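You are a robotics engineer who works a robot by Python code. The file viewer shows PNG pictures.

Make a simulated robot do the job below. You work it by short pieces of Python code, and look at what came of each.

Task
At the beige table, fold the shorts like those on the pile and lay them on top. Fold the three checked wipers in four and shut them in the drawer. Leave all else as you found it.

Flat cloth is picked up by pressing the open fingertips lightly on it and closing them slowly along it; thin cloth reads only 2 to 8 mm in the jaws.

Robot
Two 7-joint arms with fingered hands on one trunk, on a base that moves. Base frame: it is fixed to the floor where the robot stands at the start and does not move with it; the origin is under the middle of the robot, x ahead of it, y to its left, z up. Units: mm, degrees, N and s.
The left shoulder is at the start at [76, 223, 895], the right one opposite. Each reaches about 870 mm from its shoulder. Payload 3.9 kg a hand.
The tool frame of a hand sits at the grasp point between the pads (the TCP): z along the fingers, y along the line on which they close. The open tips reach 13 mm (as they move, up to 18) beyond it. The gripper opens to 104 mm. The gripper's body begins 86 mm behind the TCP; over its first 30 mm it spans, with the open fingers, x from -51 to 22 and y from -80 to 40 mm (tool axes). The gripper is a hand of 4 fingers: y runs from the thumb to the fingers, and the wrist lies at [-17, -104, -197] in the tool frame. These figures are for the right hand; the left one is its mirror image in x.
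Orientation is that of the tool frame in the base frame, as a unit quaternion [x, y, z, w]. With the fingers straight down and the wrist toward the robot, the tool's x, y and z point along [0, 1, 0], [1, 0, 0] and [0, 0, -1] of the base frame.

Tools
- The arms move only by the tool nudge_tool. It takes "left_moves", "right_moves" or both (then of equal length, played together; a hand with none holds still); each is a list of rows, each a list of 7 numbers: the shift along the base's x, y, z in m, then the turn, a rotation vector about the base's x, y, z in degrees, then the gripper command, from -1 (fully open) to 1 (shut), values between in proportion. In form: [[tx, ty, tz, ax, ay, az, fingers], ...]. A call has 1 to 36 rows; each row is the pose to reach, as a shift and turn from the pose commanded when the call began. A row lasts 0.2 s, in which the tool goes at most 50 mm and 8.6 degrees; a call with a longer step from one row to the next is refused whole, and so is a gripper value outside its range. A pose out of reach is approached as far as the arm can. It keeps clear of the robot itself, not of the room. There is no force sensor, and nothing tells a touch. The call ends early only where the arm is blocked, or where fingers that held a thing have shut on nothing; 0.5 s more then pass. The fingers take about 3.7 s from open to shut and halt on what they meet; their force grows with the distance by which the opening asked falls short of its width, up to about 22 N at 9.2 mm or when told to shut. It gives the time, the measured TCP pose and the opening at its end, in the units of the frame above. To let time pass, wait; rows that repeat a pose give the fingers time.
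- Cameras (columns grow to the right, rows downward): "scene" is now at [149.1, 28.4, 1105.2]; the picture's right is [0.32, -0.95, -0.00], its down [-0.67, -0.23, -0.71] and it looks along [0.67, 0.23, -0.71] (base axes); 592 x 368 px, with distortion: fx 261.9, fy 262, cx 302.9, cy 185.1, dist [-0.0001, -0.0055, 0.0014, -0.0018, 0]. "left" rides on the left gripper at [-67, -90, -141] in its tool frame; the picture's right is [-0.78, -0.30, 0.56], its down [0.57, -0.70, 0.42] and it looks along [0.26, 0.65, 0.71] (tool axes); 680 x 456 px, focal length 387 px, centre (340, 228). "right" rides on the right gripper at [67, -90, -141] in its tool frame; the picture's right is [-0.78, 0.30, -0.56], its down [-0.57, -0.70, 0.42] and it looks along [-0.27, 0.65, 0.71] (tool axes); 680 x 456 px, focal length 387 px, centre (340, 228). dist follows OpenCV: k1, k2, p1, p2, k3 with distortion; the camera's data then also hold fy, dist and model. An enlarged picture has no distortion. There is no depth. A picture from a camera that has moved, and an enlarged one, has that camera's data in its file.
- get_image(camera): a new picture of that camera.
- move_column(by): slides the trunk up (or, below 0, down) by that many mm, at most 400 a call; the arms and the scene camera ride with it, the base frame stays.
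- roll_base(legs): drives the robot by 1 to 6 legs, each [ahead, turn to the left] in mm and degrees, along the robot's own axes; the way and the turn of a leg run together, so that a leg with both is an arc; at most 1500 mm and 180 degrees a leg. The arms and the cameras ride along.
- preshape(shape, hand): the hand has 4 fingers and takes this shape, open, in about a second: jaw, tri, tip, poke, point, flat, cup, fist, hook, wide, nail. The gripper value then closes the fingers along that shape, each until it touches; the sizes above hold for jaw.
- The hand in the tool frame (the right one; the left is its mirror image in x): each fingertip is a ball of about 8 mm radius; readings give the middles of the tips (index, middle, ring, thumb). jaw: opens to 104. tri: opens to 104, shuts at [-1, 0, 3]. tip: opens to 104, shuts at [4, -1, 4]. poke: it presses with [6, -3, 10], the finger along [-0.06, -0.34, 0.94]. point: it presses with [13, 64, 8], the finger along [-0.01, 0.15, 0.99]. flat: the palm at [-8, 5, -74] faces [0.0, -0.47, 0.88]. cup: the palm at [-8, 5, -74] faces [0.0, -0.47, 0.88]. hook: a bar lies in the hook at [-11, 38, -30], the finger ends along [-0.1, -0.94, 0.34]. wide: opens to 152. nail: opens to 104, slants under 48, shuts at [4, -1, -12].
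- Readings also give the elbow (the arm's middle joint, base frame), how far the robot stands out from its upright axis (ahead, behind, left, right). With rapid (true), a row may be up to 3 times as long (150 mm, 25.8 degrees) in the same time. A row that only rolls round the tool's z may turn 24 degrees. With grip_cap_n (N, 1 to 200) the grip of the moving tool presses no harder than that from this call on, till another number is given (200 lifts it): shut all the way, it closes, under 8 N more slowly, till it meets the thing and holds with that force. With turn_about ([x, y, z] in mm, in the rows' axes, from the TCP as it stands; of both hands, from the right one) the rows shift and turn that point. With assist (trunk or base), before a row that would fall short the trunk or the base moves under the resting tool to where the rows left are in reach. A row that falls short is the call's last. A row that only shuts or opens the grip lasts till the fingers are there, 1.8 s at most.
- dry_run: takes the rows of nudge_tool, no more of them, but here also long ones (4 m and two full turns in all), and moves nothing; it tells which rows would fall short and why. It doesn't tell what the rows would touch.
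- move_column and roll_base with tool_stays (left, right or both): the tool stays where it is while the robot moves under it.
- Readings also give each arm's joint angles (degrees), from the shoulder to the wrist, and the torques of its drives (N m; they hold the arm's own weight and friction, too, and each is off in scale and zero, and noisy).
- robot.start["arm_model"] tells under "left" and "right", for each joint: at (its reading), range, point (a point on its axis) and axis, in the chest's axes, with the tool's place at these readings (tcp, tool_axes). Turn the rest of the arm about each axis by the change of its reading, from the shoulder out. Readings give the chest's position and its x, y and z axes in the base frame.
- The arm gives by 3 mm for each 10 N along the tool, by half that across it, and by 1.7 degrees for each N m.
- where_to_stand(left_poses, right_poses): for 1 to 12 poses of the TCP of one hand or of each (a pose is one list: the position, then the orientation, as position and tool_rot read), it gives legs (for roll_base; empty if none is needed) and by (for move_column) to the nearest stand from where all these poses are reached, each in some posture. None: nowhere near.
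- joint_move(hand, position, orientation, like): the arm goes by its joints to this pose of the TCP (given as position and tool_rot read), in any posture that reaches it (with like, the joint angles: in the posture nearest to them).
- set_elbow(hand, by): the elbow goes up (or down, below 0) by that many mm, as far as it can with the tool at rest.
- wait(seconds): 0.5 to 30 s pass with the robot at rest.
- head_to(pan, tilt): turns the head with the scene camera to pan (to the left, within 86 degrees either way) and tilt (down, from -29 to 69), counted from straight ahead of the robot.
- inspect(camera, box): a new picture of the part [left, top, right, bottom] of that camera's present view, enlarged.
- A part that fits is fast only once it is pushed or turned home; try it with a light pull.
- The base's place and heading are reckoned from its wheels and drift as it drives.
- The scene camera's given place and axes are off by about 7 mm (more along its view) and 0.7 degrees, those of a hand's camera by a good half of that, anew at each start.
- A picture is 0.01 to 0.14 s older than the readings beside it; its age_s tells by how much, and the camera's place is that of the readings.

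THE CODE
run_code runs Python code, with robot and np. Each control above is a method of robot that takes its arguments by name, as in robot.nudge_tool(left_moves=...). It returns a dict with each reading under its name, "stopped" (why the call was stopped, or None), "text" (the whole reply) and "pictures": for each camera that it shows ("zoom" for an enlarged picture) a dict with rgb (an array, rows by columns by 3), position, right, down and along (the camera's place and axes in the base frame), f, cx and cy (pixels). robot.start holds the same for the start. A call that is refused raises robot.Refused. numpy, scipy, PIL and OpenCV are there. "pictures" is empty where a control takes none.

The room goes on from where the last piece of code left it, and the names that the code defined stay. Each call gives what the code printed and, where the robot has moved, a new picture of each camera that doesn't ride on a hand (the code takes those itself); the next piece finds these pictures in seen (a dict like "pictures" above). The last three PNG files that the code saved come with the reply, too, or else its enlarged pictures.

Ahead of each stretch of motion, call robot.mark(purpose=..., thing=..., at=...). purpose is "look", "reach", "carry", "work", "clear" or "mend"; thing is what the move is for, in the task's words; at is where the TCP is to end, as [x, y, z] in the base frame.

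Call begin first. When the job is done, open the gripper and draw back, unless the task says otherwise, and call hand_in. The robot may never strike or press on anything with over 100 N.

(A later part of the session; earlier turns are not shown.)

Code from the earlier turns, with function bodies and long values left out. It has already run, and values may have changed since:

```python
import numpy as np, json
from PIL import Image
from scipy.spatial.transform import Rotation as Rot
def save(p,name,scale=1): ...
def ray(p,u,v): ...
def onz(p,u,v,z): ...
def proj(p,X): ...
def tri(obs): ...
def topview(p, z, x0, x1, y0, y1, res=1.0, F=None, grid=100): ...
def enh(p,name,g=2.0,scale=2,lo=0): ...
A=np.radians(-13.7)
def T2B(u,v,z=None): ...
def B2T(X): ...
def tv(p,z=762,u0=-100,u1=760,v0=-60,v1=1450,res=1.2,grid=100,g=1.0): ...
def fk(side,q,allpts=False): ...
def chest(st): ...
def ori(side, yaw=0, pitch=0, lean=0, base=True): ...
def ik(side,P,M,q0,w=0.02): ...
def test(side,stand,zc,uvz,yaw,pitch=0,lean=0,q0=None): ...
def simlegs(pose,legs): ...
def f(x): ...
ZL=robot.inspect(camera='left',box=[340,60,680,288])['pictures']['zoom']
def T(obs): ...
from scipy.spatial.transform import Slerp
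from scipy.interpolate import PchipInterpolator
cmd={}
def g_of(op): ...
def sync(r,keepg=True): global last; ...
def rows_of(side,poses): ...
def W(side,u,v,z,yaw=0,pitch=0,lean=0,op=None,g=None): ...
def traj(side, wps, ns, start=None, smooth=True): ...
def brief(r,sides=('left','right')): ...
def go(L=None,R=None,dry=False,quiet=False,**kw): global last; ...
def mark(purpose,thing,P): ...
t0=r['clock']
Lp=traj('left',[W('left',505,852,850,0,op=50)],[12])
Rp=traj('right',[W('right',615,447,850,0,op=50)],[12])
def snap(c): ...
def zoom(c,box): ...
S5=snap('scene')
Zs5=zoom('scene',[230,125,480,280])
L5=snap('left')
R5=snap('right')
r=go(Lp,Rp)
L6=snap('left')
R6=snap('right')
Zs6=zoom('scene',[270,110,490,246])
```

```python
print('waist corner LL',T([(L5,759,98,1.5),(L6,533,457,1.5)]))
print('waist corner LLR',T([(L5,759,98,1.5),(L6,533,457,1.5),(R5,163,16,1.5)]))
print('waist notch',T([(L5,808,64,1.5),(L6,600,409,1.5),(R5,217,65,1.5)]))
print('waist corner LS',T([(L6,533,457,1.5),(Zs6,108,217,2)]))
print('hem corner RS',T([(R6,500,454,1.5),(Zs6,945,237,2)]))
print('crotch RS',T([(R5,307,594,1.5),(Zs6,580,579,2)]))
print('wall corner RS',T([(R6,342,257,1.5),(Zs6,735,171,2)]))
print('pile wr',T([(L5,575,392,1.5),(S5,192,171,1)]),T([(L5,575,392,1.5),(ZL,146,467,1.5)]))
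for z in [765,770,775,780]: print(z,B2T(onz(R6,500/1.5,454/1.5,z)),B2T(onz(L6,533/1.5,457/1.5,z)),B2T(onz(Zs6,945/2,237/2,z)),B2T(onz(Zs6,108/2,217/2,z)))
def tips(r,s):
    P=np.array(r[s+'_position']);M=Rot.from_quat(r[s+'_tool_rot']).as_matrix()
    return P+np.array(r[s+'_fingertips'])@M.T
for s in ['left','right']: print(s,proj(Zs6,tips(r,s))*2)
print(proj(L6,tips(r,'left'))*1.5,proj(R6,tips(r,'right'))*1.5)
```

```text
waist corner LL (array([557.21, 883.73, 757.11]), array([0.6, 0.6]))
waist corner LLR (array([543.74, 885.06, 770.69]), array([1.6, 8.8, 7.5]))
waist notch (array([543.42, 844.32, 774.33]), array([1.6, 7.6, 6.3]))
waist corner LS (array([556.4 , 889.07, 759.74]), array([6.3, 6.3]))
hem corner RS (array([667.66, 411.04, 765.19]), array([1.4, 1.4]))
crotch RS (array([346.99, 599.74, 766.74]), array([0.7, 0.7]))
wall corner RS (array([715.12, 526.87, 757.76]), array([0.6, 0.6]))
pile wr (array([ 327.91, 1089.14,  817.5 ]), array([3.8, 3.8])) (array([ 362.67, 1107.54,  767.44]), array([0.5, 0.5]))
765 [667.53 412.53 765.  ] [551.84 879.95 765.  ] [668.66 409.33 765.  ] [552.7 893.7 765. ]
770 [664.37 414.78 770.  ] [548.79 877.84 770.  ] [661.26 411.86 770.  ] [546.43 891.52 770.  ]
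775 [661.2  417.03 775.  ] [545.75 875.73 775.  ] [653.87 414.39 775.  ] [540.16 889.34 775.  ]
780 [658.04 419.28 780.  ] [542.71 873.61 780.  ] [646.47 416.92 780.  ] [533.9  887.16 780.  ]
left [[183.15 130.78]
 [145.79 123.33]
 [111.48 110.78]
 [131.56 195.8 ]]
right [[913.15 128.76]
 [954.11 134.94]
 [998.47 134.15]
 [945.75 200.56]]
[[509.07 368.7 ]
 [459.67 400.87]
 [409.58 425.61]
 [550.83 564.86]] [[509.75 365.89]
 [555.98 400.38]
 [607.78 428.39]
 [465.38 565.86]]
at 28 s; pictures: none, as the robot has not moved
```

```python
Lp=traj('left',[W('left',528,852,783,0,op=50)],[4]);Rp=traj('right',[W('right',640,447,783,0,op=50)],[4])
r=go(Lp,Rp)
L7=snap('left');R7=snap('right')
enh(L7,'a.png',1.5,1.5);enh(R7,'b.png',1.5,1.5)
```

```text
t 29.7 stopped None
left uvz [527.92 852.9  782.7 ] err [ 0.14  0.89 -0.3 ] aerr [-0.27 -0.21  0.21] op 49.8
   tips [[-9.8, 32.9, 4.0], [11.9, 32.5, 3.7], [31.8, 33.3, -0.5], [0.1, -33.8, 3.3]] 
   q [63.9, 20.2, -49.6, 52.5, 40.8, -57.3, 31.7] tq [18.81, 3.82, 5.54, 4.52, -1.01, 0.44, -0.01] elb [ 79.78 943.64 974.  ]
right uvz [639.9  447.17 782.6 ] err [-0.06  0.19 -0.4 ] aerr [-0.14  0.18  0.3 ] op 49.9
   tips [[10.2, 33.4, 4.1], [-10.9, 33.2, 4.3], [-31.9, 33.3, 0.2], [0.6, -34.6, 3.2]] 
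   q [70.7, 33.1, -61.7, 27.7, 64.5, -46.6, 23.4] tq [22.63, 9.96, 4.0, 1.29, -1.09, 0.64, -0.2] elb [ 185.78  415.93 1021.9 ]
base [-221.52  638.91] 10.900000000000002 chest z 1070.2
at 30 s; pictures: scene, a.png, b.png
```

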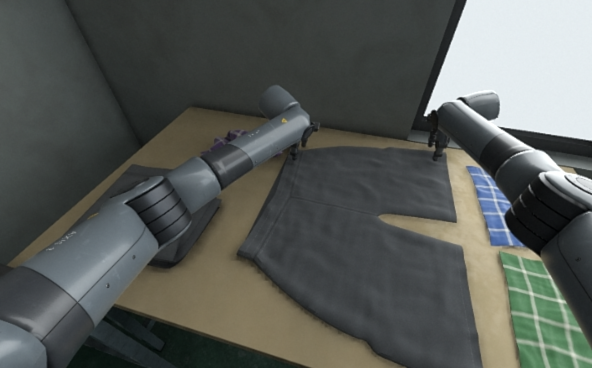

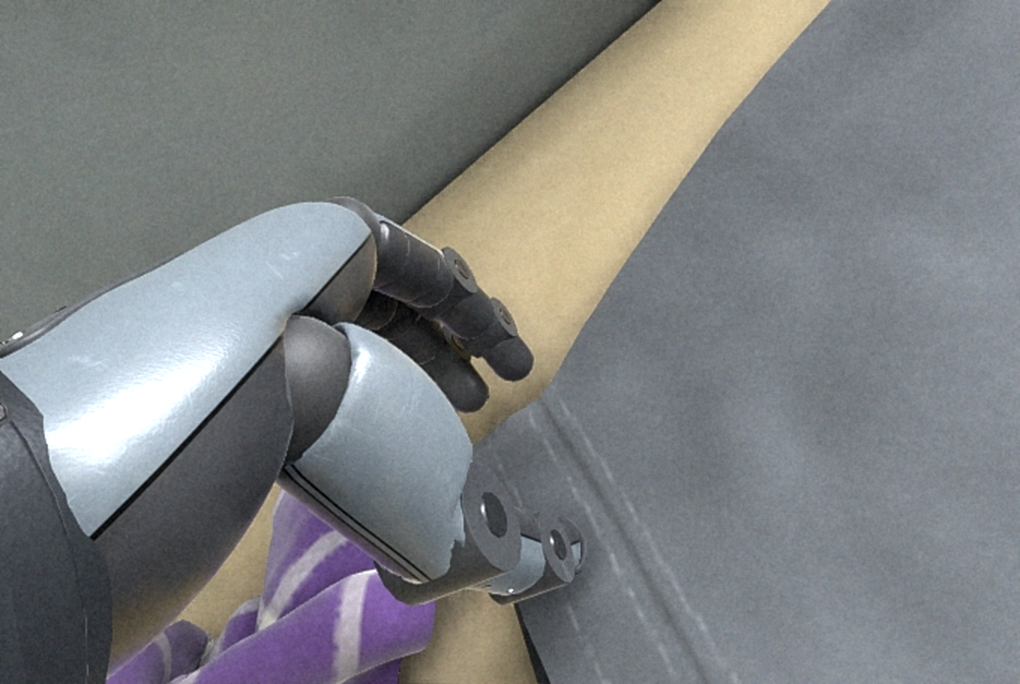

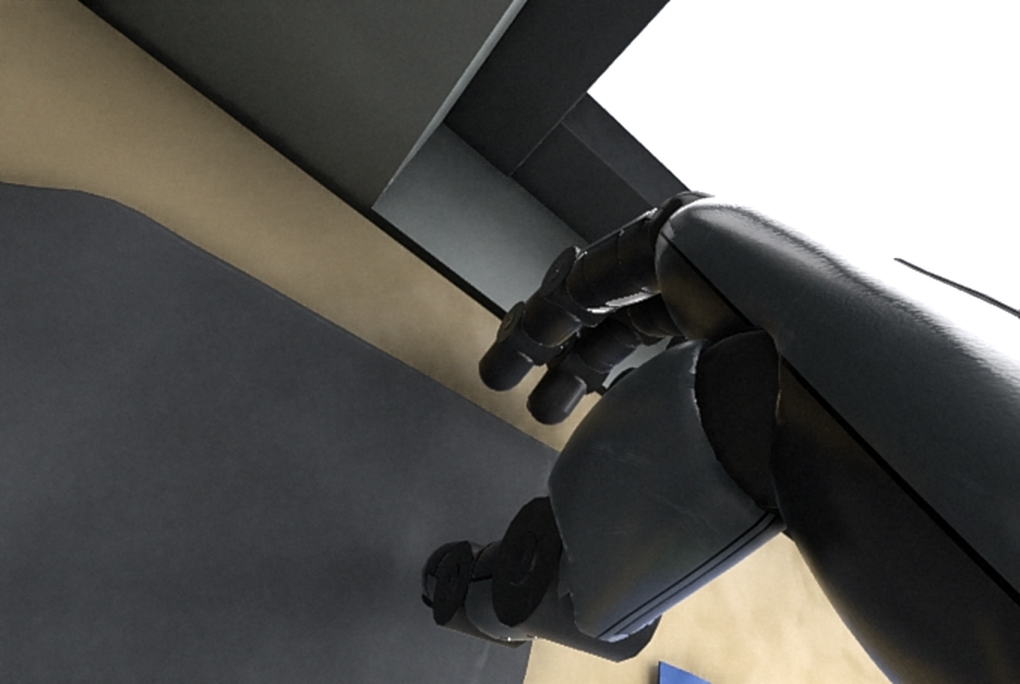

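```python
print('notch',T([(L6,600,409,1.5),(L7,538,402,1.5)]),'sill',T([(R6,342,257,1.5),(R7,372,208,1.5)]))
def touch(sides,step=3,n=8,thr=1.2,zmin=750):
    done={s:False for s in sides}
    e0={s:last[s+'_position'][2]-cmd[s][0][2] for s in sides}
    for i in range(n):
        a={}
        for s in sides:
            if not done[s]:
                P,M,g=cmd[s];a['L' if s=='left' else 'R']=[(P-[0,0,step],M,g)]
        if not a: break
        r=go(quiet=True,**a)
        for s in sides:
            e=r[s+'_position'][2]-cmd[s][0][2]
            print(s,'cmd',round(cmd[s][0][2],1),'e',round(e,1),'tq',r[s+'_joint torques'][:4],'tipz',[t[2] for t in r[s+'_fingertips']],'op',r[s+'_opening'])
            if e-e0[s]>thr or cmd[s][0][2]<=zmin: done[s]=True
    return r
r=touch(['left','right'],step=4,n=4)
```

```text
notch (array([547.02, 839.4 , 773.16]), array([1.8, 1.8])) sill (array([722.4 , 526.77, 748.33]), array([0.1, 0.1]))
left cmd 779.0 e 0.4 tq [18.71, 3.78, 5.55, 4.54] tipz [4.0, 3.7, -0.5, 3.3] op 49.8
right cmd 779.0 e 0.1 tq [22.94, 8.98, 3.75, 0.86] tipz [4.1, 4.3, 0.2, 3.2] op 49.9
left cmd 775.0 e -0.2 tq [18.98, 2.93, 5.33, 4.19] tipz [4.0, 3.7, -0.5, 3.3] op 49.8
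right cmd 775.0 e -0.1 tq [22.53, 8.86, 3.34, 0.95] tipz [4.1, 4.3, 0.2, 3.2] op 49.9
left cmd 771.0 e 0.3 tq [19.5, 3.0, 5.18, 4.01] tipz [4.0, 3.7, -0.5, 3.3] op 49.9
right cmd 771.0 e 0.7 tq [23.01, 8.95, 2.96, 0.13] tipz [4.1, 4.3, 0.2, 3.2] op 49.9
left cmd 767.0 e 2.0 tq [17.7, 2.66, 4.67, 3.74] tipz [4.0, 3.7, -0.5, 3.3] op 50.0
right cmd 767.0 e 0.2 tq [23.34, 9.62, 2.87, 0.31] tipz [4.1, 4.3, 0.2, 3.2] op 50.0
at 33 s; pictures: scene
```

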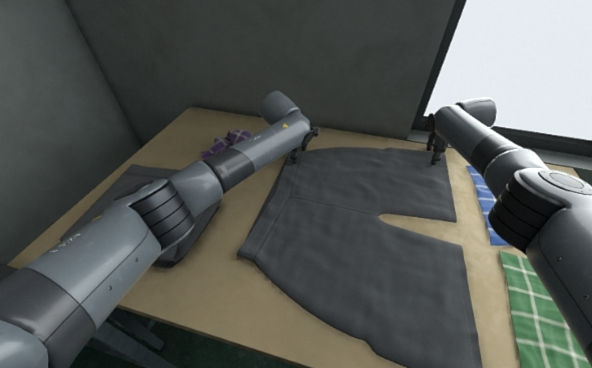

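```python
r=touch(['right'],step=3,n=3);brief(r)
L7=snap('left');R7=snap('right')
enh(L7,'a.png',1.5,1.5);enh(R7,'b.png',1.5,1.5)
```

```text
right cmd 764.0 e 2.2 tq [21.37, 8.89, 2.92, -1.77] tipz [4.1, 4.3, 0.2, 3.2] op 49.9
t 33.9 stopped None
left uvz [526.9  852.03 769.  ] err [-1.06  0.29  2.  ] aerr [-0.25 -0.05  0.21] op 49.9
   tips [[-9.8, 32.9, 4.0], [11.9, 32.5, 3.7], [31.8, 33.3, -0.5], [0.1, -33.8, 3.3]] 
   q [63.3, 19.2, -50.0, 50.9, 40.4, -55.8, 31.7] tq [17.42, 3.18, 4.73, 3.79, -0.79, 0.19, -0.07] elb [ 78.55 940.25 969.  ]
right uvz [638.88 447.54 766.2 ] err [-0.96  0.79  2.2 ] aerr [-0.32  0.04  0.3 ] op 49.9
   tips [[10.2, 33.4, 4.1], [-10.9, 33.2, 4.3], [-31.9, 33.3, 0.2], [0.6, -34.6, 3.2]] 
   q [74.7, 29.6, -80.7, 19.4, 84.4, -41.0, 20.2] tq [21.37, 8.89, 2.92, -1.77, -0.69, 0.39, -0.28] elb [ 188.27  439.08 1025.9 ]
base [-221.52  638.91] 10.900000000000002 chest z 1069.5
at 34 s; pictures: scene, a.png, b.png
```

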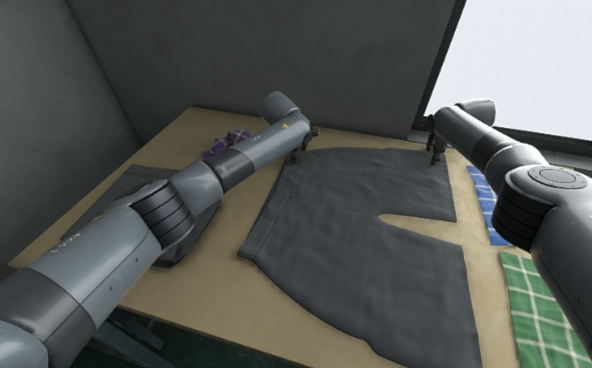

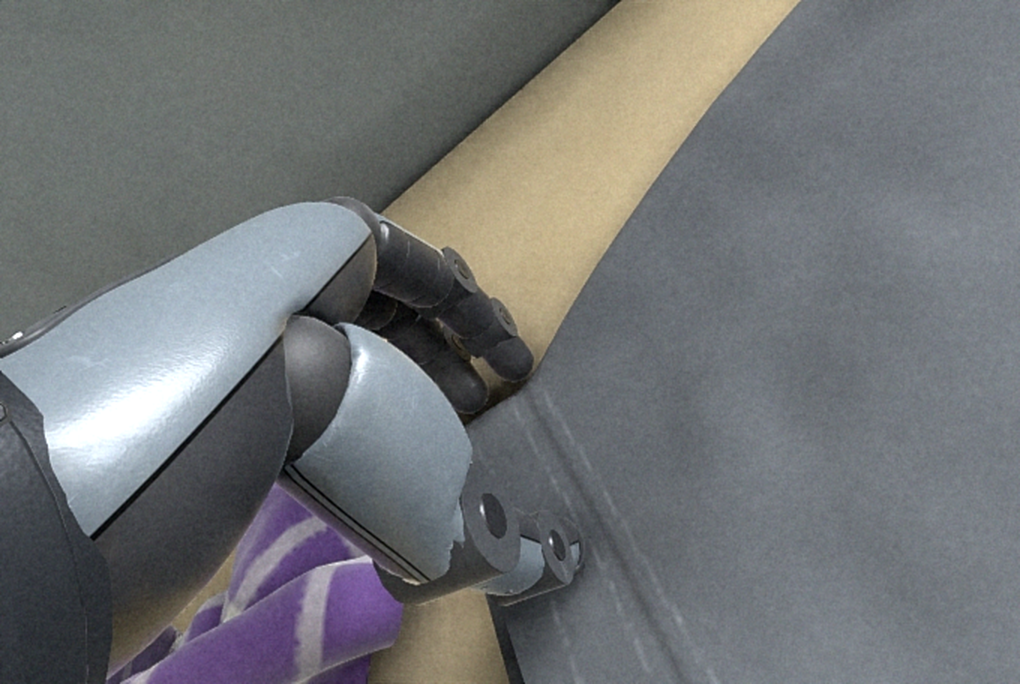

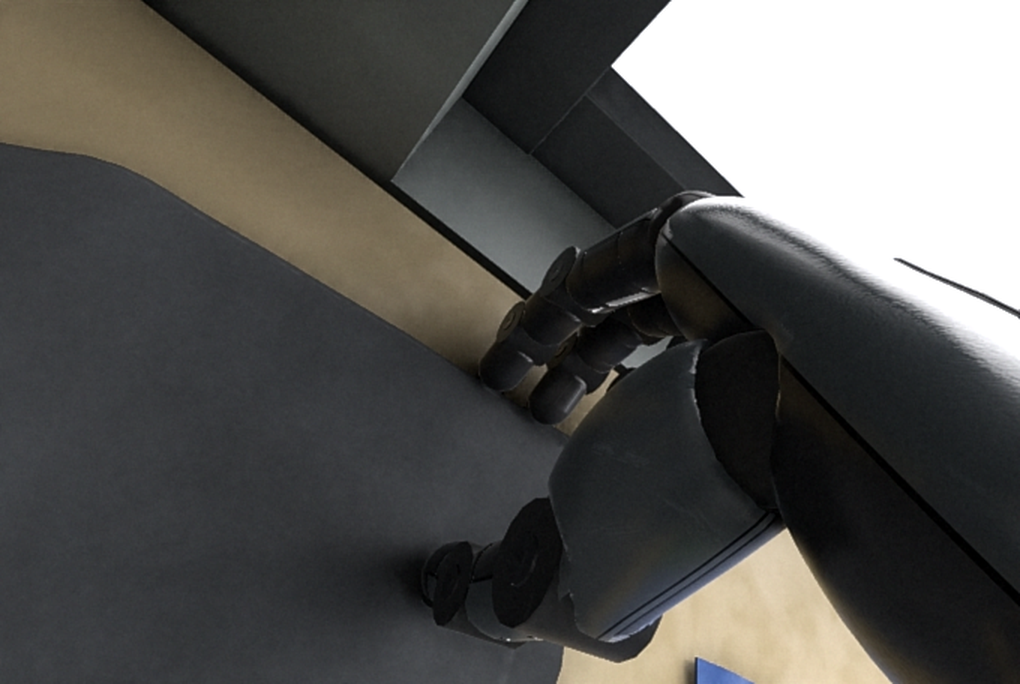

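```python
mark("work","fold the shorts leg on leg",T2B(618,447,800))
Lp=traj('left',[W('left',508,852,766.5,0,g=1),W('left',508,852,766.5,0,g=1)],[11,3],smooth=False)
Rp=traj('right',[W('right',620,447,763.5,0,g=1),W('right',620,447,763.5,0,g=1)],[11,3],smooth=False)
r=go(Lp,Rp)
La=snap('left');Ra=snap('right')
Lp=traj('left',[W('left',500,852,810,0,g=1)],[4]);Rp=traj('right',[W('right',608,447,815,0,g=1)],[4])
r=go(Lp,Rp)
Lb=snap('left');Rb=snap('right')
def pair(a,b,name,g=1.5):
    im=np.hstack([a['rgb'],b['rgb']]).astype(float)*g;Image.fromarray(np.clip(im,0,255).astype(np.uint8)).save(name)
pair(La,Ra,'a.png');pair(Lb,Rb,'b.png')
Zs=zoom('scene',[230,100,490,262]);enh(Zs,'c.png',1.6,2)
```

```text
t 36.8 stopped None
left uvz [506.67 852.25 768.8 ] err [-1.23  0.55  2.3 ] aerr [-0.29 -0.37  0.3 ] op 7.9
   tips [[-7.4, 11.6, 3.2], [11.1, 10.9, 2.3], [29.9, 5.5, 0.2], [0.2, -3.2, -1.4]] 
   q [59.3, 23.8, -50.6, 61.2, 38.3, -58.3, 35.8] tq [15.98, 3.22, 5.09, 3.33, -0.67, -0.17, -0.11] elb [ 64.02 965.64 957.2 ]
right uvz [620.4  447.77 768.3 ] err [0.57 0.66 4.8 ] aerr [-0.04 -0.32  0.3 ] op 7.9
   tips [[8.4, 11.5, 3.8], [-10.6, 11.6, 2.5], [-29.6, 7.5, 1.4], [0.8, -3.6, -0.6]] 
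   q [71.5, 45.4, -82.6, 48.0, 71.7, -41.0, 39.9] tq [16.41, 8.38, 4.2, -1.09, -0.38, -0.41, -0.36] elb [ 179.16  358.64 1038.3 ]
base [-221.52  638.91] 10.900000000000002 chest z 1069.7
t 38.1 stopped None
left uvz [498.74 852.27 811.1 ] err [-1.16  0.56  1.1 ] aerr [-0.18 -0.14  0.21] op 7.5
   tips [[-7.4, 11.6, 3.2], [10.8, 9.4, 2.9], [29.9, 5.5, 0.2], [0.2, -3.2, -1.4]] 
   q [59.9, 26.9, -48.2, 68.3, 39.3, -64.6, 36.4] tq [18.19, 3.59, 6.72, 3.78, -1.16, 0.37, -0.09] elb [ 62.77 979.64 966.  ]
right uvz [607.76 446.85 815.1 ] err [-0.27 -0.08  0.1 ] aerr [-0.16  0.02  0.3 ] op 4.6
   tips [[7.3, 10.7, 3.8], [-11.1, 9.4, 4.0], [-30.5, 5.2, 0.8], [0.1, -3.9, 0.7]] 
   q [74.8, 53.6, -83.4, 60.3, 71.0, -45.6, 44.3] tq [21.6, 9.25, 7.96, -2.5, -1.13, 0.44, -0.28] elb [ 171.36  326.88 1068.9 ]
base [-221.52  638.91] 10.900000000000002 chest z 1069.9
at 39 s; pictures: scene, a.png, b.png, c.png
```

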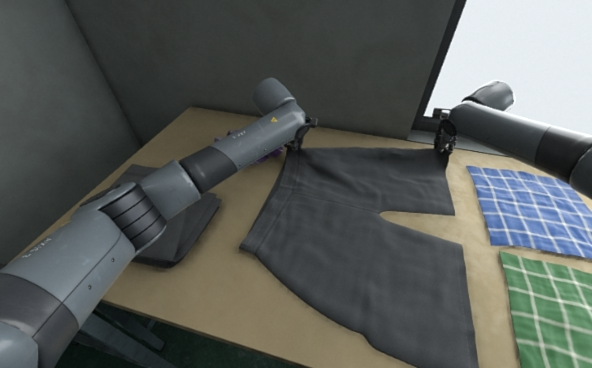

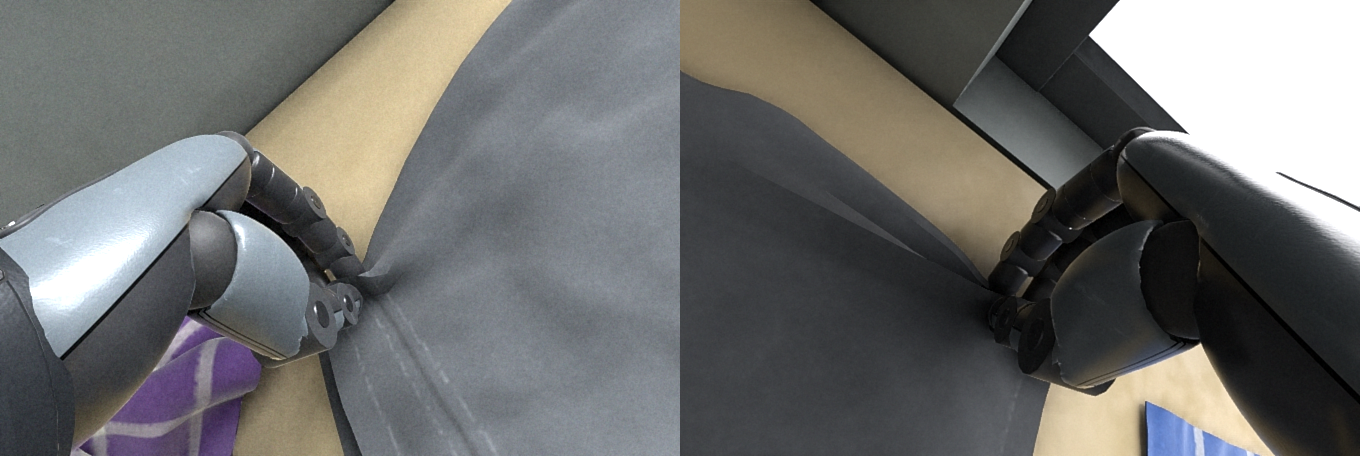

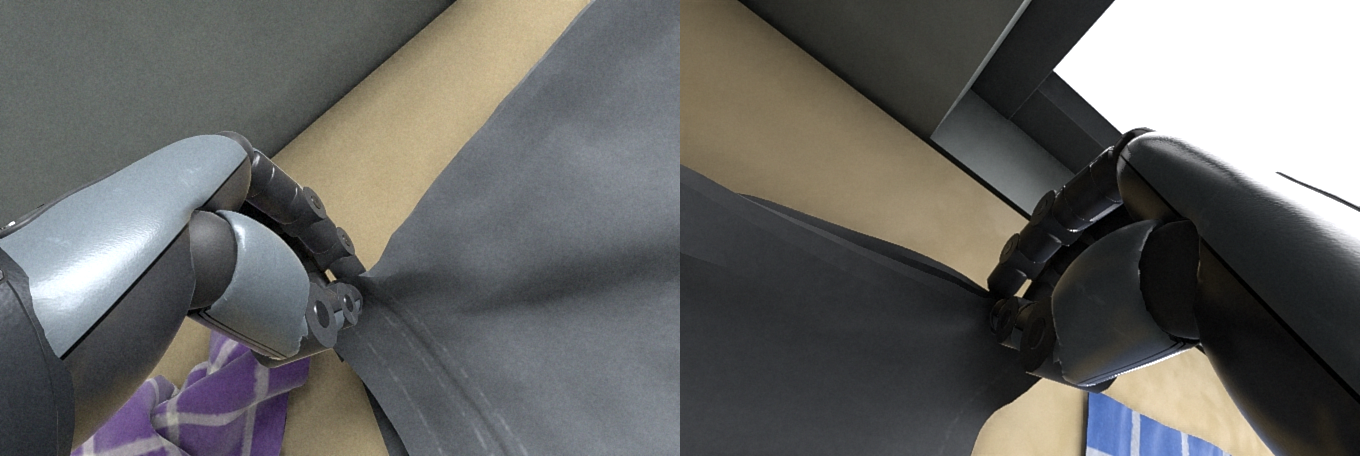

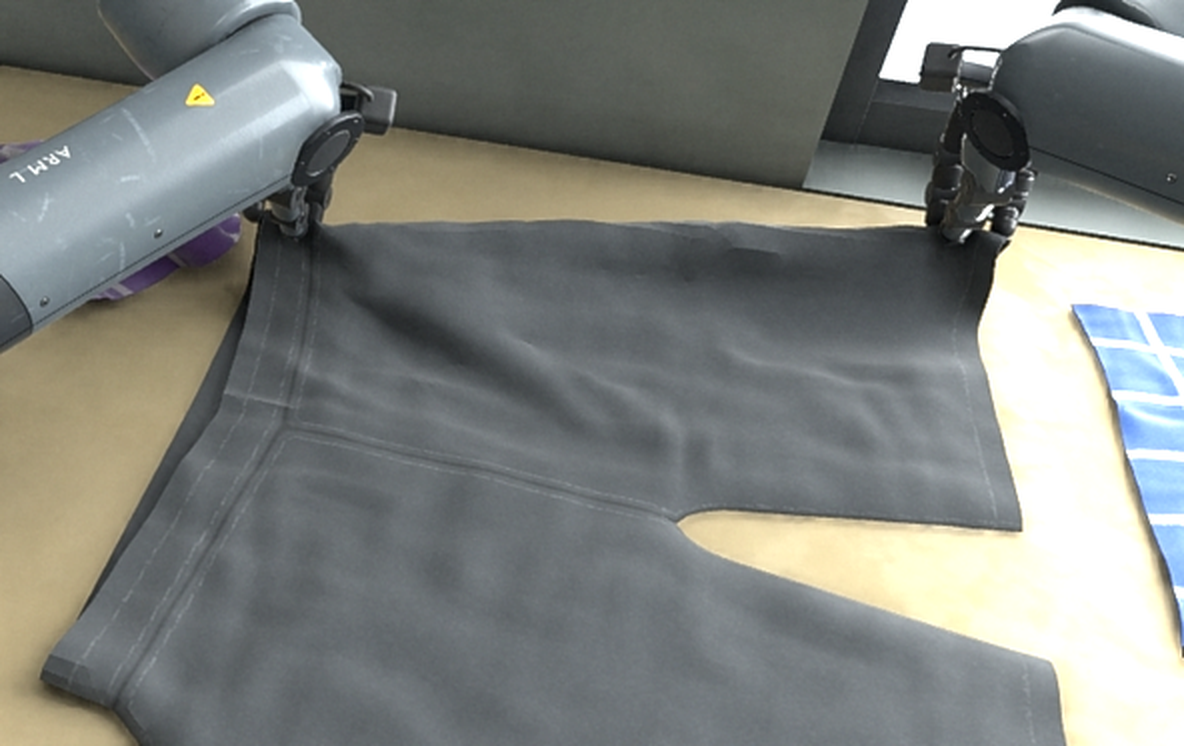

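```python
brief(last)
S8=snap('scene')
Zs8=zoom('scene',[200,130,520,368])
Image.fromarray(tv(Zs8,z=765,u0=-20,u1=720,v0=330,v1=1000,res=0.8,grid=50,g=1.6)).save('t1.png')
Image.fromarray(tv(S8,z=765,u0=-20,u1=720,v0=330,v1=1000,res=0.8,grid=50,g=1.6)).save('t2.png')
Image.fromarray(tv(S5,z=765,u0=-20,u1=720,v0=330,v1=1000,res=0.8,grid=50,g=1.6)).save('t3.png')
```

```text
t 38.1 stopped None
left uvz [498.74 852.27 811.1 ] err [-1.16  0.56  1.1 ] aerr [-0.18 -0.14  0.21] op 7.5
   tips [[-7.4, 11.6, 3.2], [10.8, 9.4, 2.9], [29.9, 5.5, 0.2], [0.2, -3.2, -1.4]] 
   q [59.9, 26.9, -48.2, 68.3, 39.3, -64.6, 36.4] tq [18.19, 3.59, 6.72, 3.78, -1.16, 0.37, -0.09] elb [ 62.77 979.64 966.  ]
right uvz [607.76 446.85 815.1 ] err [-0.27 -0.08  0.1 ] aerr [-0.16  0.02  0.3 ] op 4.6
   tips [[7.3, 10.7, 3.8], [-11.1, 9.4, 4.0], [-30.5, 5.2, 0.8], [0.1, -3.9, 0.7]] 
   q [74.8, 53.6, -83.4, 60.3, 71.0, -45.6, 44.3] tq [21.6, 9.25, 7.96, -2.5, -1.13, 0.44, -0.28] elb [ 171.36  326.88 1068.9 ]
base [-221.52  638.91] 10.900000000000002 chest z 1069.9
at 39 s; pictures: t1.png, t2.png, t3.png
```

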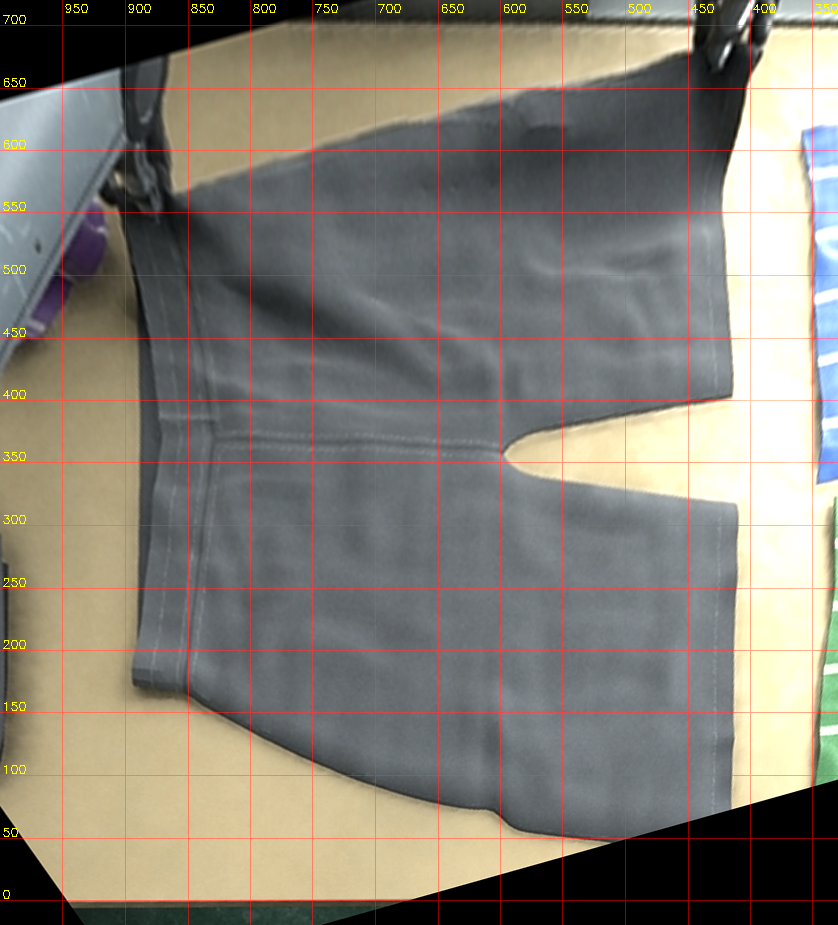

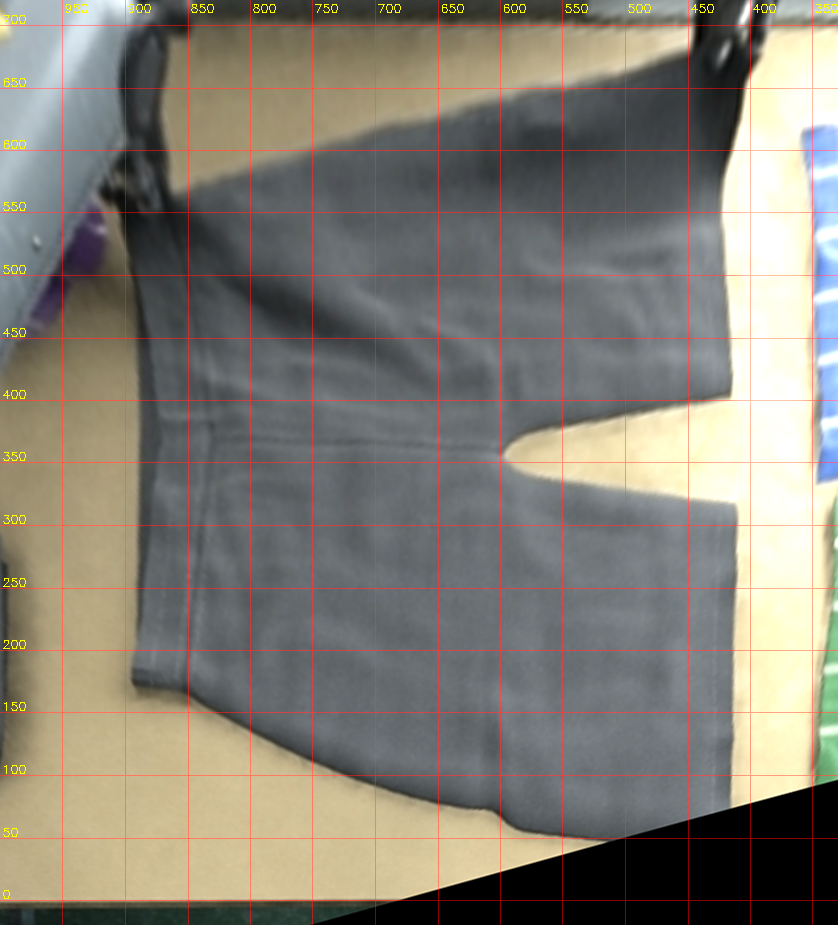

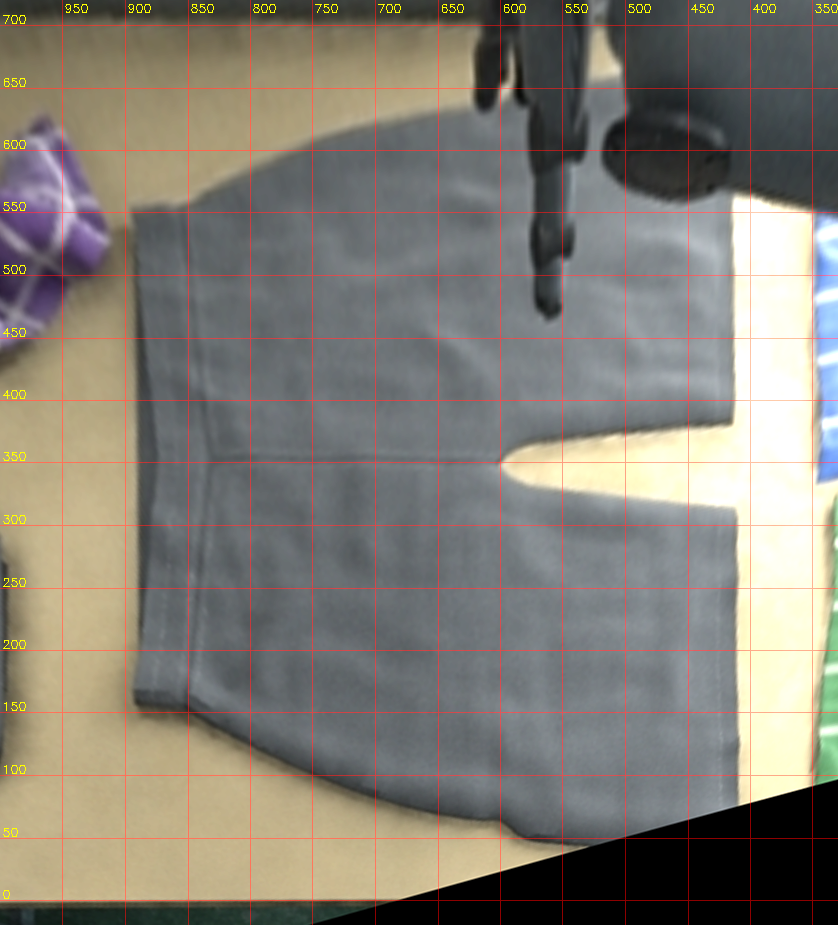

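```python
for zc in [1070,1130]:
  for yaw in [0,15]:
    print(zc,yaw,test('right',(-369,611,10.9),zc,(88,447,790),yaw,38),test('left',(-369,611,10.9),zc,(210,853,790),-yaw,38))
def arcpts(side,uc,v0,v1,R,a0,a1,n,p0=0,p1=0,zc=768,yaw0=0,yaw1=0,R1=None):
    out=[]
    for i in range(1,n+1):
        f=i/n;a=np.radians(a0+(a1-a0)*f);Rr=R if R1 is None else R+(R1-R)*f
        out.append(W(side,uc+Rr*np.cos(a),v0+(v1-v0)*f,zc+Rr*np.sin(a),yaw0+(yaw1-yaw0)*f,p0+(p1-p0)*f,g=1))
    return out
Lp=arcpts('left',366,852,865,139,17.5,54.5,12,R1=129)
Rp=arcpts('right',352,447,460,260,10.4,71.8,12,R1=240)
print(B2T(Lp[0][0]),B2T(Lp[-1][0]),B2T(Rp[0][0]),B2T(Rp[-1][0]))
mark("work","fold the shorts leg on leg",T2B(88,447,790))
r=go(Lp,Rp)
Za=zoom('scene',[200,60,540,272]);enh(Za,'a.png',1.6,2)
```

```text
1070 0 (array([-12.,  83., -51., 141., -51., -72., 115.]), np.float64(0.1), np.float64(0.0), array([-208.,  126., 1008.])) (array([  1.,  21., -27., 113., -19., -36.,  39.]), np.float64(0.0), np.float64(0.0), array([-314.,  942.,  795.]))
1070 15 (array([ 20., 103., -83., 140., -61., -60., 137.]), np.float64(0.0), np.float64(0.0), array([-169.,  130., 1111.])) (array([  2.,  27., -22., 116.,  16., -31.,  11.]), np.float64(0.0), np.float64(0.0), array([-313.,  973.,  808.]))
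1130 0 (array([ 21.,  82., -90., 132., -52., -81., 128.]), np.float64(0.0), np.float64(0.0), array([-137.,  144., 1072.])) (array([ -5.,   6., -20., 105., -17., -25.,  21.]), np.float64(0.0), np.float64(0.0), array([-330.,  865.,  839.]))
1130 15 (array([ 22.,  92., -89., 129., -65., -63., 138.]), np.float64(0.0), np.float64(0.0), array([-149.,  133., 1119.])) (array([ -0.,  22., -22., 109.,  18., -24.,   3.]), np.float64(0.0), np.float64(0.0), array([-323.,  949.,  857.]))
[495.35 853.08 816.58] [440.91 865.   873.02] [600.92 448.08 837.11] [426.96 460.   995.99]
t 41.4 stopped None
left uvz [439.61 864.72 873.5 ] err [-1.33  0.03  0.48] aerr [-0.27 -0.21  0.05] op 5.8
   tips [[-8.0, 11.3, 4.1], [10.8, 9.4, 2.9], [29.9, 5.5, 0.2], [0.6, -3.1, 0.0]] 
   q [55.3, 37.4, -43.0, 90.7, 41.2, -76.4, 40.6] tq [16.77, 4.3, 7.71, 3.16, -1.26, 0.2, -0.08] elb [  33.63 1031.2   968.1 ]
right uvz [426.83 459.87 996.3 ] err [-0.16 -0.09  0.31] aerr [-0.2  -0.3  -0.11] op 4.4
   tips [[7.3, 10.7, 3.8], [-11.1, 9.4, 4.0], [-29.7, 4.7, 0.6], [0.1, -3.9, 0.7]] 
   q [83.8, 90.4, -73.7, 117.1, 72.8, -68.4, 62.6] tq [14.51, 6.46, 9.77, -3.01, -1.63, 0.13, -0.25] elb [  60.44  207.21 1163.9 ]
base [-221.52  638.91] 10.900000000000002 chest z 1070.2
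at 42 s; pictures: scene, a.png
```

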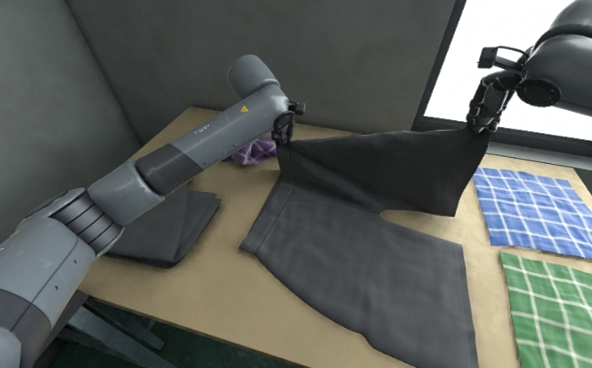

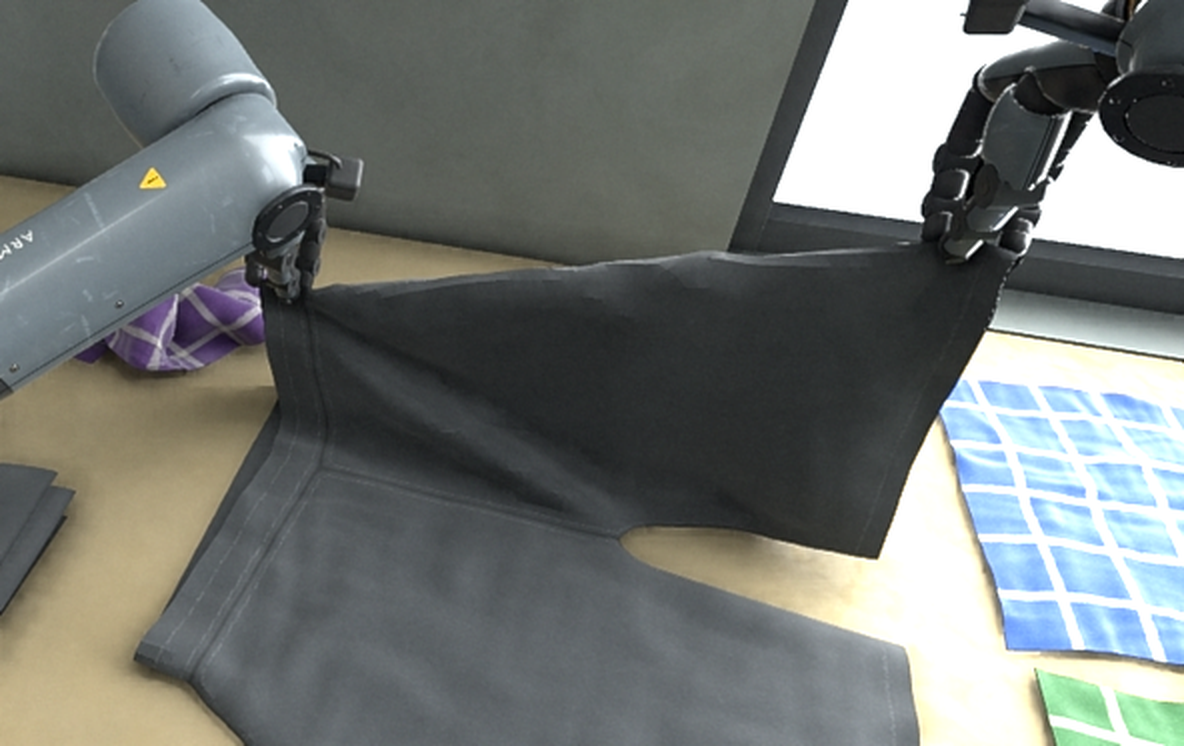

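```python
r=robot.roll_base(legs=[[-160,0]]);sync(r);brief(r)
pl=B2T(cmd['left'][0]);pr=B2T(cmd['right'][0])
def arcfrom(side,uc,v1,u1,z1,n,p1,zc=768,p0=0):
    p=B2T(cmd[side][0]);R=np.hypot(p[0]-uc,p[2]-zc);a0=np.degrees(np.arctan2(p[2]-zc,p[0]-uc))
    R1=np.hypot(u1-uc,z1-zc);a1=np.degrees(np.arctan2(z1-zc,u1-uc))
    return arcpts(side,uc,p[1],v1,R,a0,a1,n,p0,p1,zc,R1=R1)
Lp=arcfrom('left',366,853,218,800,14,32);Rp=arcfrom('right',352,447,100,803,14,32)
go(Lp,Rp,dry=True)
```

```text
t 45.1 stopped None
left uvz [282.42 835.66 872.9 ] err [0. 0. 0.] aerr [0. 0. 0.] op 4.1
   tips [[-7.7, 10.7, 3.7], [10.5, 8.9, 4.1], [30.3, 3.4, 0.4], [0.6, -3.1, 0.0]] 
   q [54.2, 38.7, -42.4, 94.4, 40.6, -77.7, 41.9] tq [16.44, 3.76, 7.93, 3.38, -1.24, 0.27, -0.08] elb [-132.58 1007.46  966.9 ]
right uvz [269.98 431.52 995.7 ] err [0. 0. 0.] aerr [0. 0. 0.] op 4.3
   tips [[7.3, 10.7, 3.8], [-11.1, 9.4, 4.0], [-29.7, 4.7, 0.6], [0.1, -3.9, 0.7]] 
   q [83.9, 92.9, -73.2, 120.2, 72.9, -68.4, 63.5] tq [13.9, 6.65, 9.81, -3.34, -1.52, 0.18, -0.27] elb [-108.62  171.14 1167.1 ]
base [-388.07  606.44] 10.700000000000001 chest z 1072.7
right hand would fall short: row 10, 11, 12, 13, 14 (row 10: the arm would meet the robot's body; short by 22.0 mm and 3.0 degrees; another posture of the arm reaches the last pose; with assist the robot looks for a place from which the rows are in reach)
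left fingertips at the last pose, as now bent (base frame): [[984.0, 698.0, 802.0], [987.0, 717.0, 802.0], [986.0, 737.0, 802.0], [973.0, 709.0, 799.0]]
right fingertips at the last pose, as now bent (base frame): [[777.0, 347.0, 805.0], [772.0, 328.0, 805.0], [761.0, 311.0, 804.0], [761.0, 342.0, 800.0]]
at 45 s; pictures: scene
```

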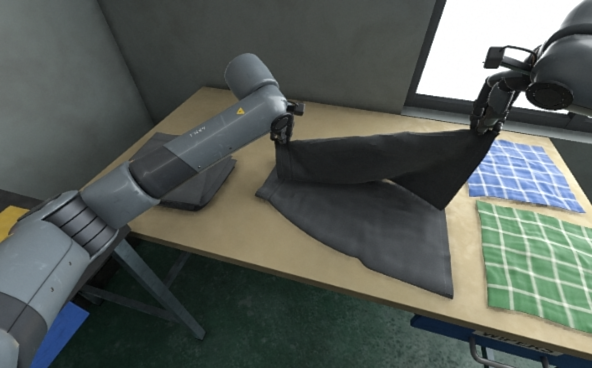

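```python
def arcfrom(side,uc,v1,u1,z1,n,p1,zc=768,p0=0,yaw0=0,yaw1=0):
    p=B2T(cmd[side][0]);R=np.hypot(p[0]-uc,p[2]-zc);a0=np.degrees(np.arctan2(p[2]-zc,p[0]-uc))
    R1=np.hypot(u1-uc,z1-zc);a1=np.degrees(np.arctan2(z1-zc,u1-uc))
    return arcpts(side,uc,p[1],v1,R,a0,a1,n,p0,p1,zc,yaw0,yaw1,R1=R1)
for pi,yw in [(32,15),(25,15),(20,0),(20,15),(12,0),(30,28)]:
    Rp=arcfrom('right',352,447,92,800,14,pi,yaw1=yw)
    d=robot.dry_run(right_moves=rows_of('right',Rp));print(pi,yw,d['text'].split('\n')[0])
Za=zoom('scene',[230,90,520,300]);enh(Za,'a.png',1.6,2)
```

```text
32 15 right hand would fall short: row 9, 10, 11, 12, 13, 14 (row 9: the arm would meet the robot's body; short by 21.0 mm and 3.0 degrees; another posture of the arm reaches the last pose; with assist the robot looks for a place from which the rows are in reach)
25 15 right hand would fall short: row 9, 10, 11, 12, 13, 14 (row 9: the arm would meet the robot's body; short by 7.0 mm and 1.0 degrees; another posture of the arm reaches the last pose; with assist the robot looks for a place from which the rows are in reach)
20 0 right hand would fall short: row 11, 12, 13, 14 (row 11: the arm would meet the robot's body; short by 20.0 mm and 1.0 degrees; another posture of the arm reaches the last pose; with assist the robot looks for a place from which the rows are in reach)
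20 15 right hand would fall short: row 10, 11, 12, 13, 14 (row 10: the arm would meet the robot's body; short by 16.0 mm and 2.0 degrees; another posture of the arm reaches the last pose; with assist the robot looks for a place from which the rows are in reach)
12 0 every row is in reach
30 28 every row is in reach
at 48 s; pictures: scene, a.png
```

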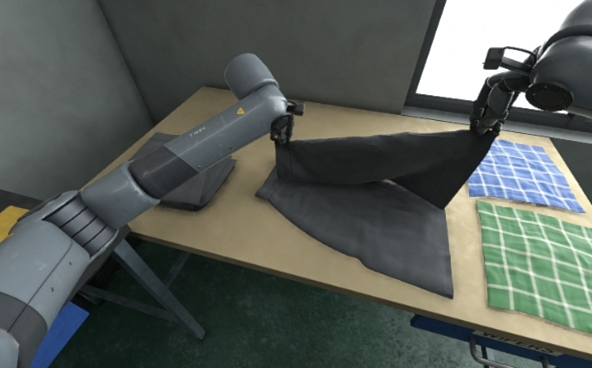

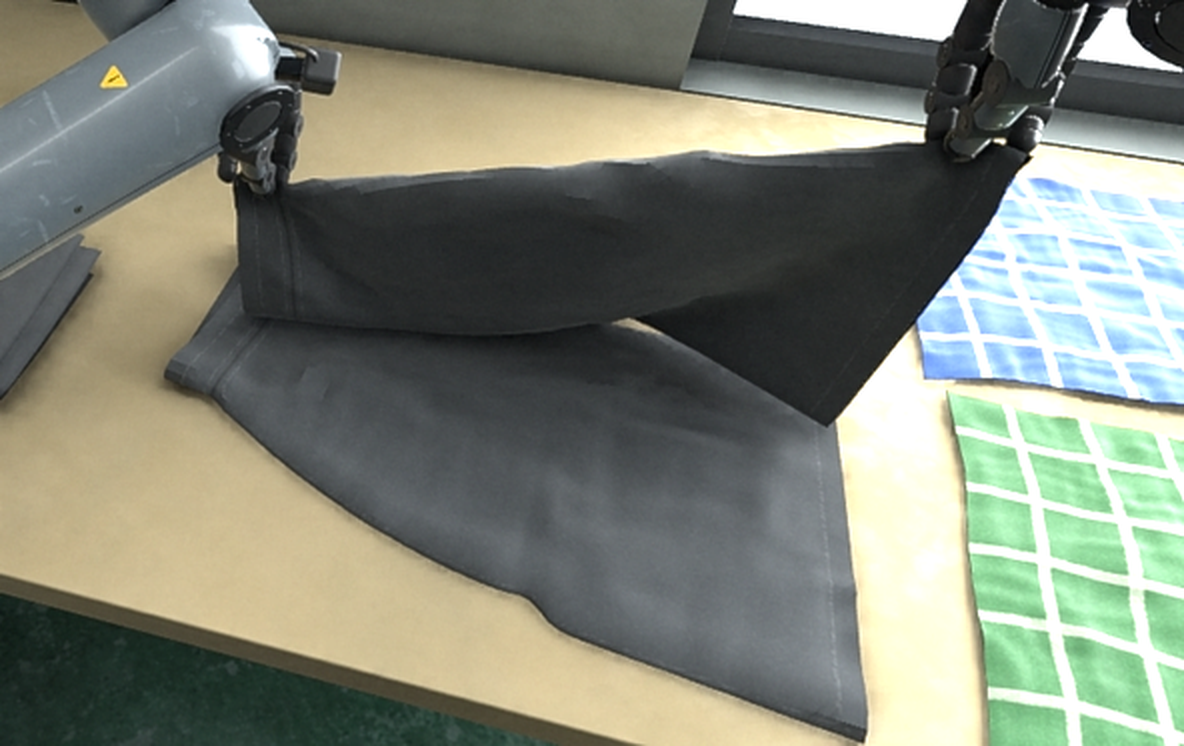

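```python
Lp=arcfrom('left',366,853,215,800,14,32);Rp=arcfrom('right',352,447,92,800,14,30,yaw1=28)
r=go(Lp,Rp)
Za=zoom('scene',[230,120,520,320]);enh(Za,'a.png',1.6,2)
La=snap('left');Ra=snap('right');pair(La,Ra,'b.png')
Image.fromarray(tv(Za,z=768,u0=-20,u1=500,v0=330,v1=1000,res=0.7,grid=50,g=1.6)).save('t1.png')
```

```text
t 52.6 stopped None
left uvz [212.93 852.18 800.2 ] err [-2.21 -0.31  0.2 ] aerr [-0.24 -0.14  0.03] op 3.0
   tips [[-7.7, 10.7, 3.7], [10.5, 8.9, 4.1], [30.3, 3.4, 0.4], [0.6, -3.1, 0.0]] 
   q [15.9, 43.0, -39.8, 113.0, -13.3, -44.5, 62.0] tq [9.47, 3.64, 6.84, 6.36, -1.0, 0.18, -0.06] elb [-292.85 1032.    863.  ]
right uvz [ 89.98 446.21 799.9 ] err [-2.15 -0.29 -0.1 ] aerr [0.25 0.04 0.15] op 4.1
   tips [[7.3, 10.7, 3.8], [-11.1, 9.4, 4.0], [-29.7, 4.7, 0.6], [-0.1, -3.0, 0.1]] 
   q [4.8, 113.2, -55.8, 135.7, -65.4, -35.9, 150.6] tq [6.0, 10.88, 5.32, 1.34, 0.1, -0.9, -0.26] elb [-205.47  133.12 1164.  ]
base [-388.19  606.52] 10.700000000000001 chest z 1073.0
at 53 s; pictures: scene, a.png, b.png, t1.png
```

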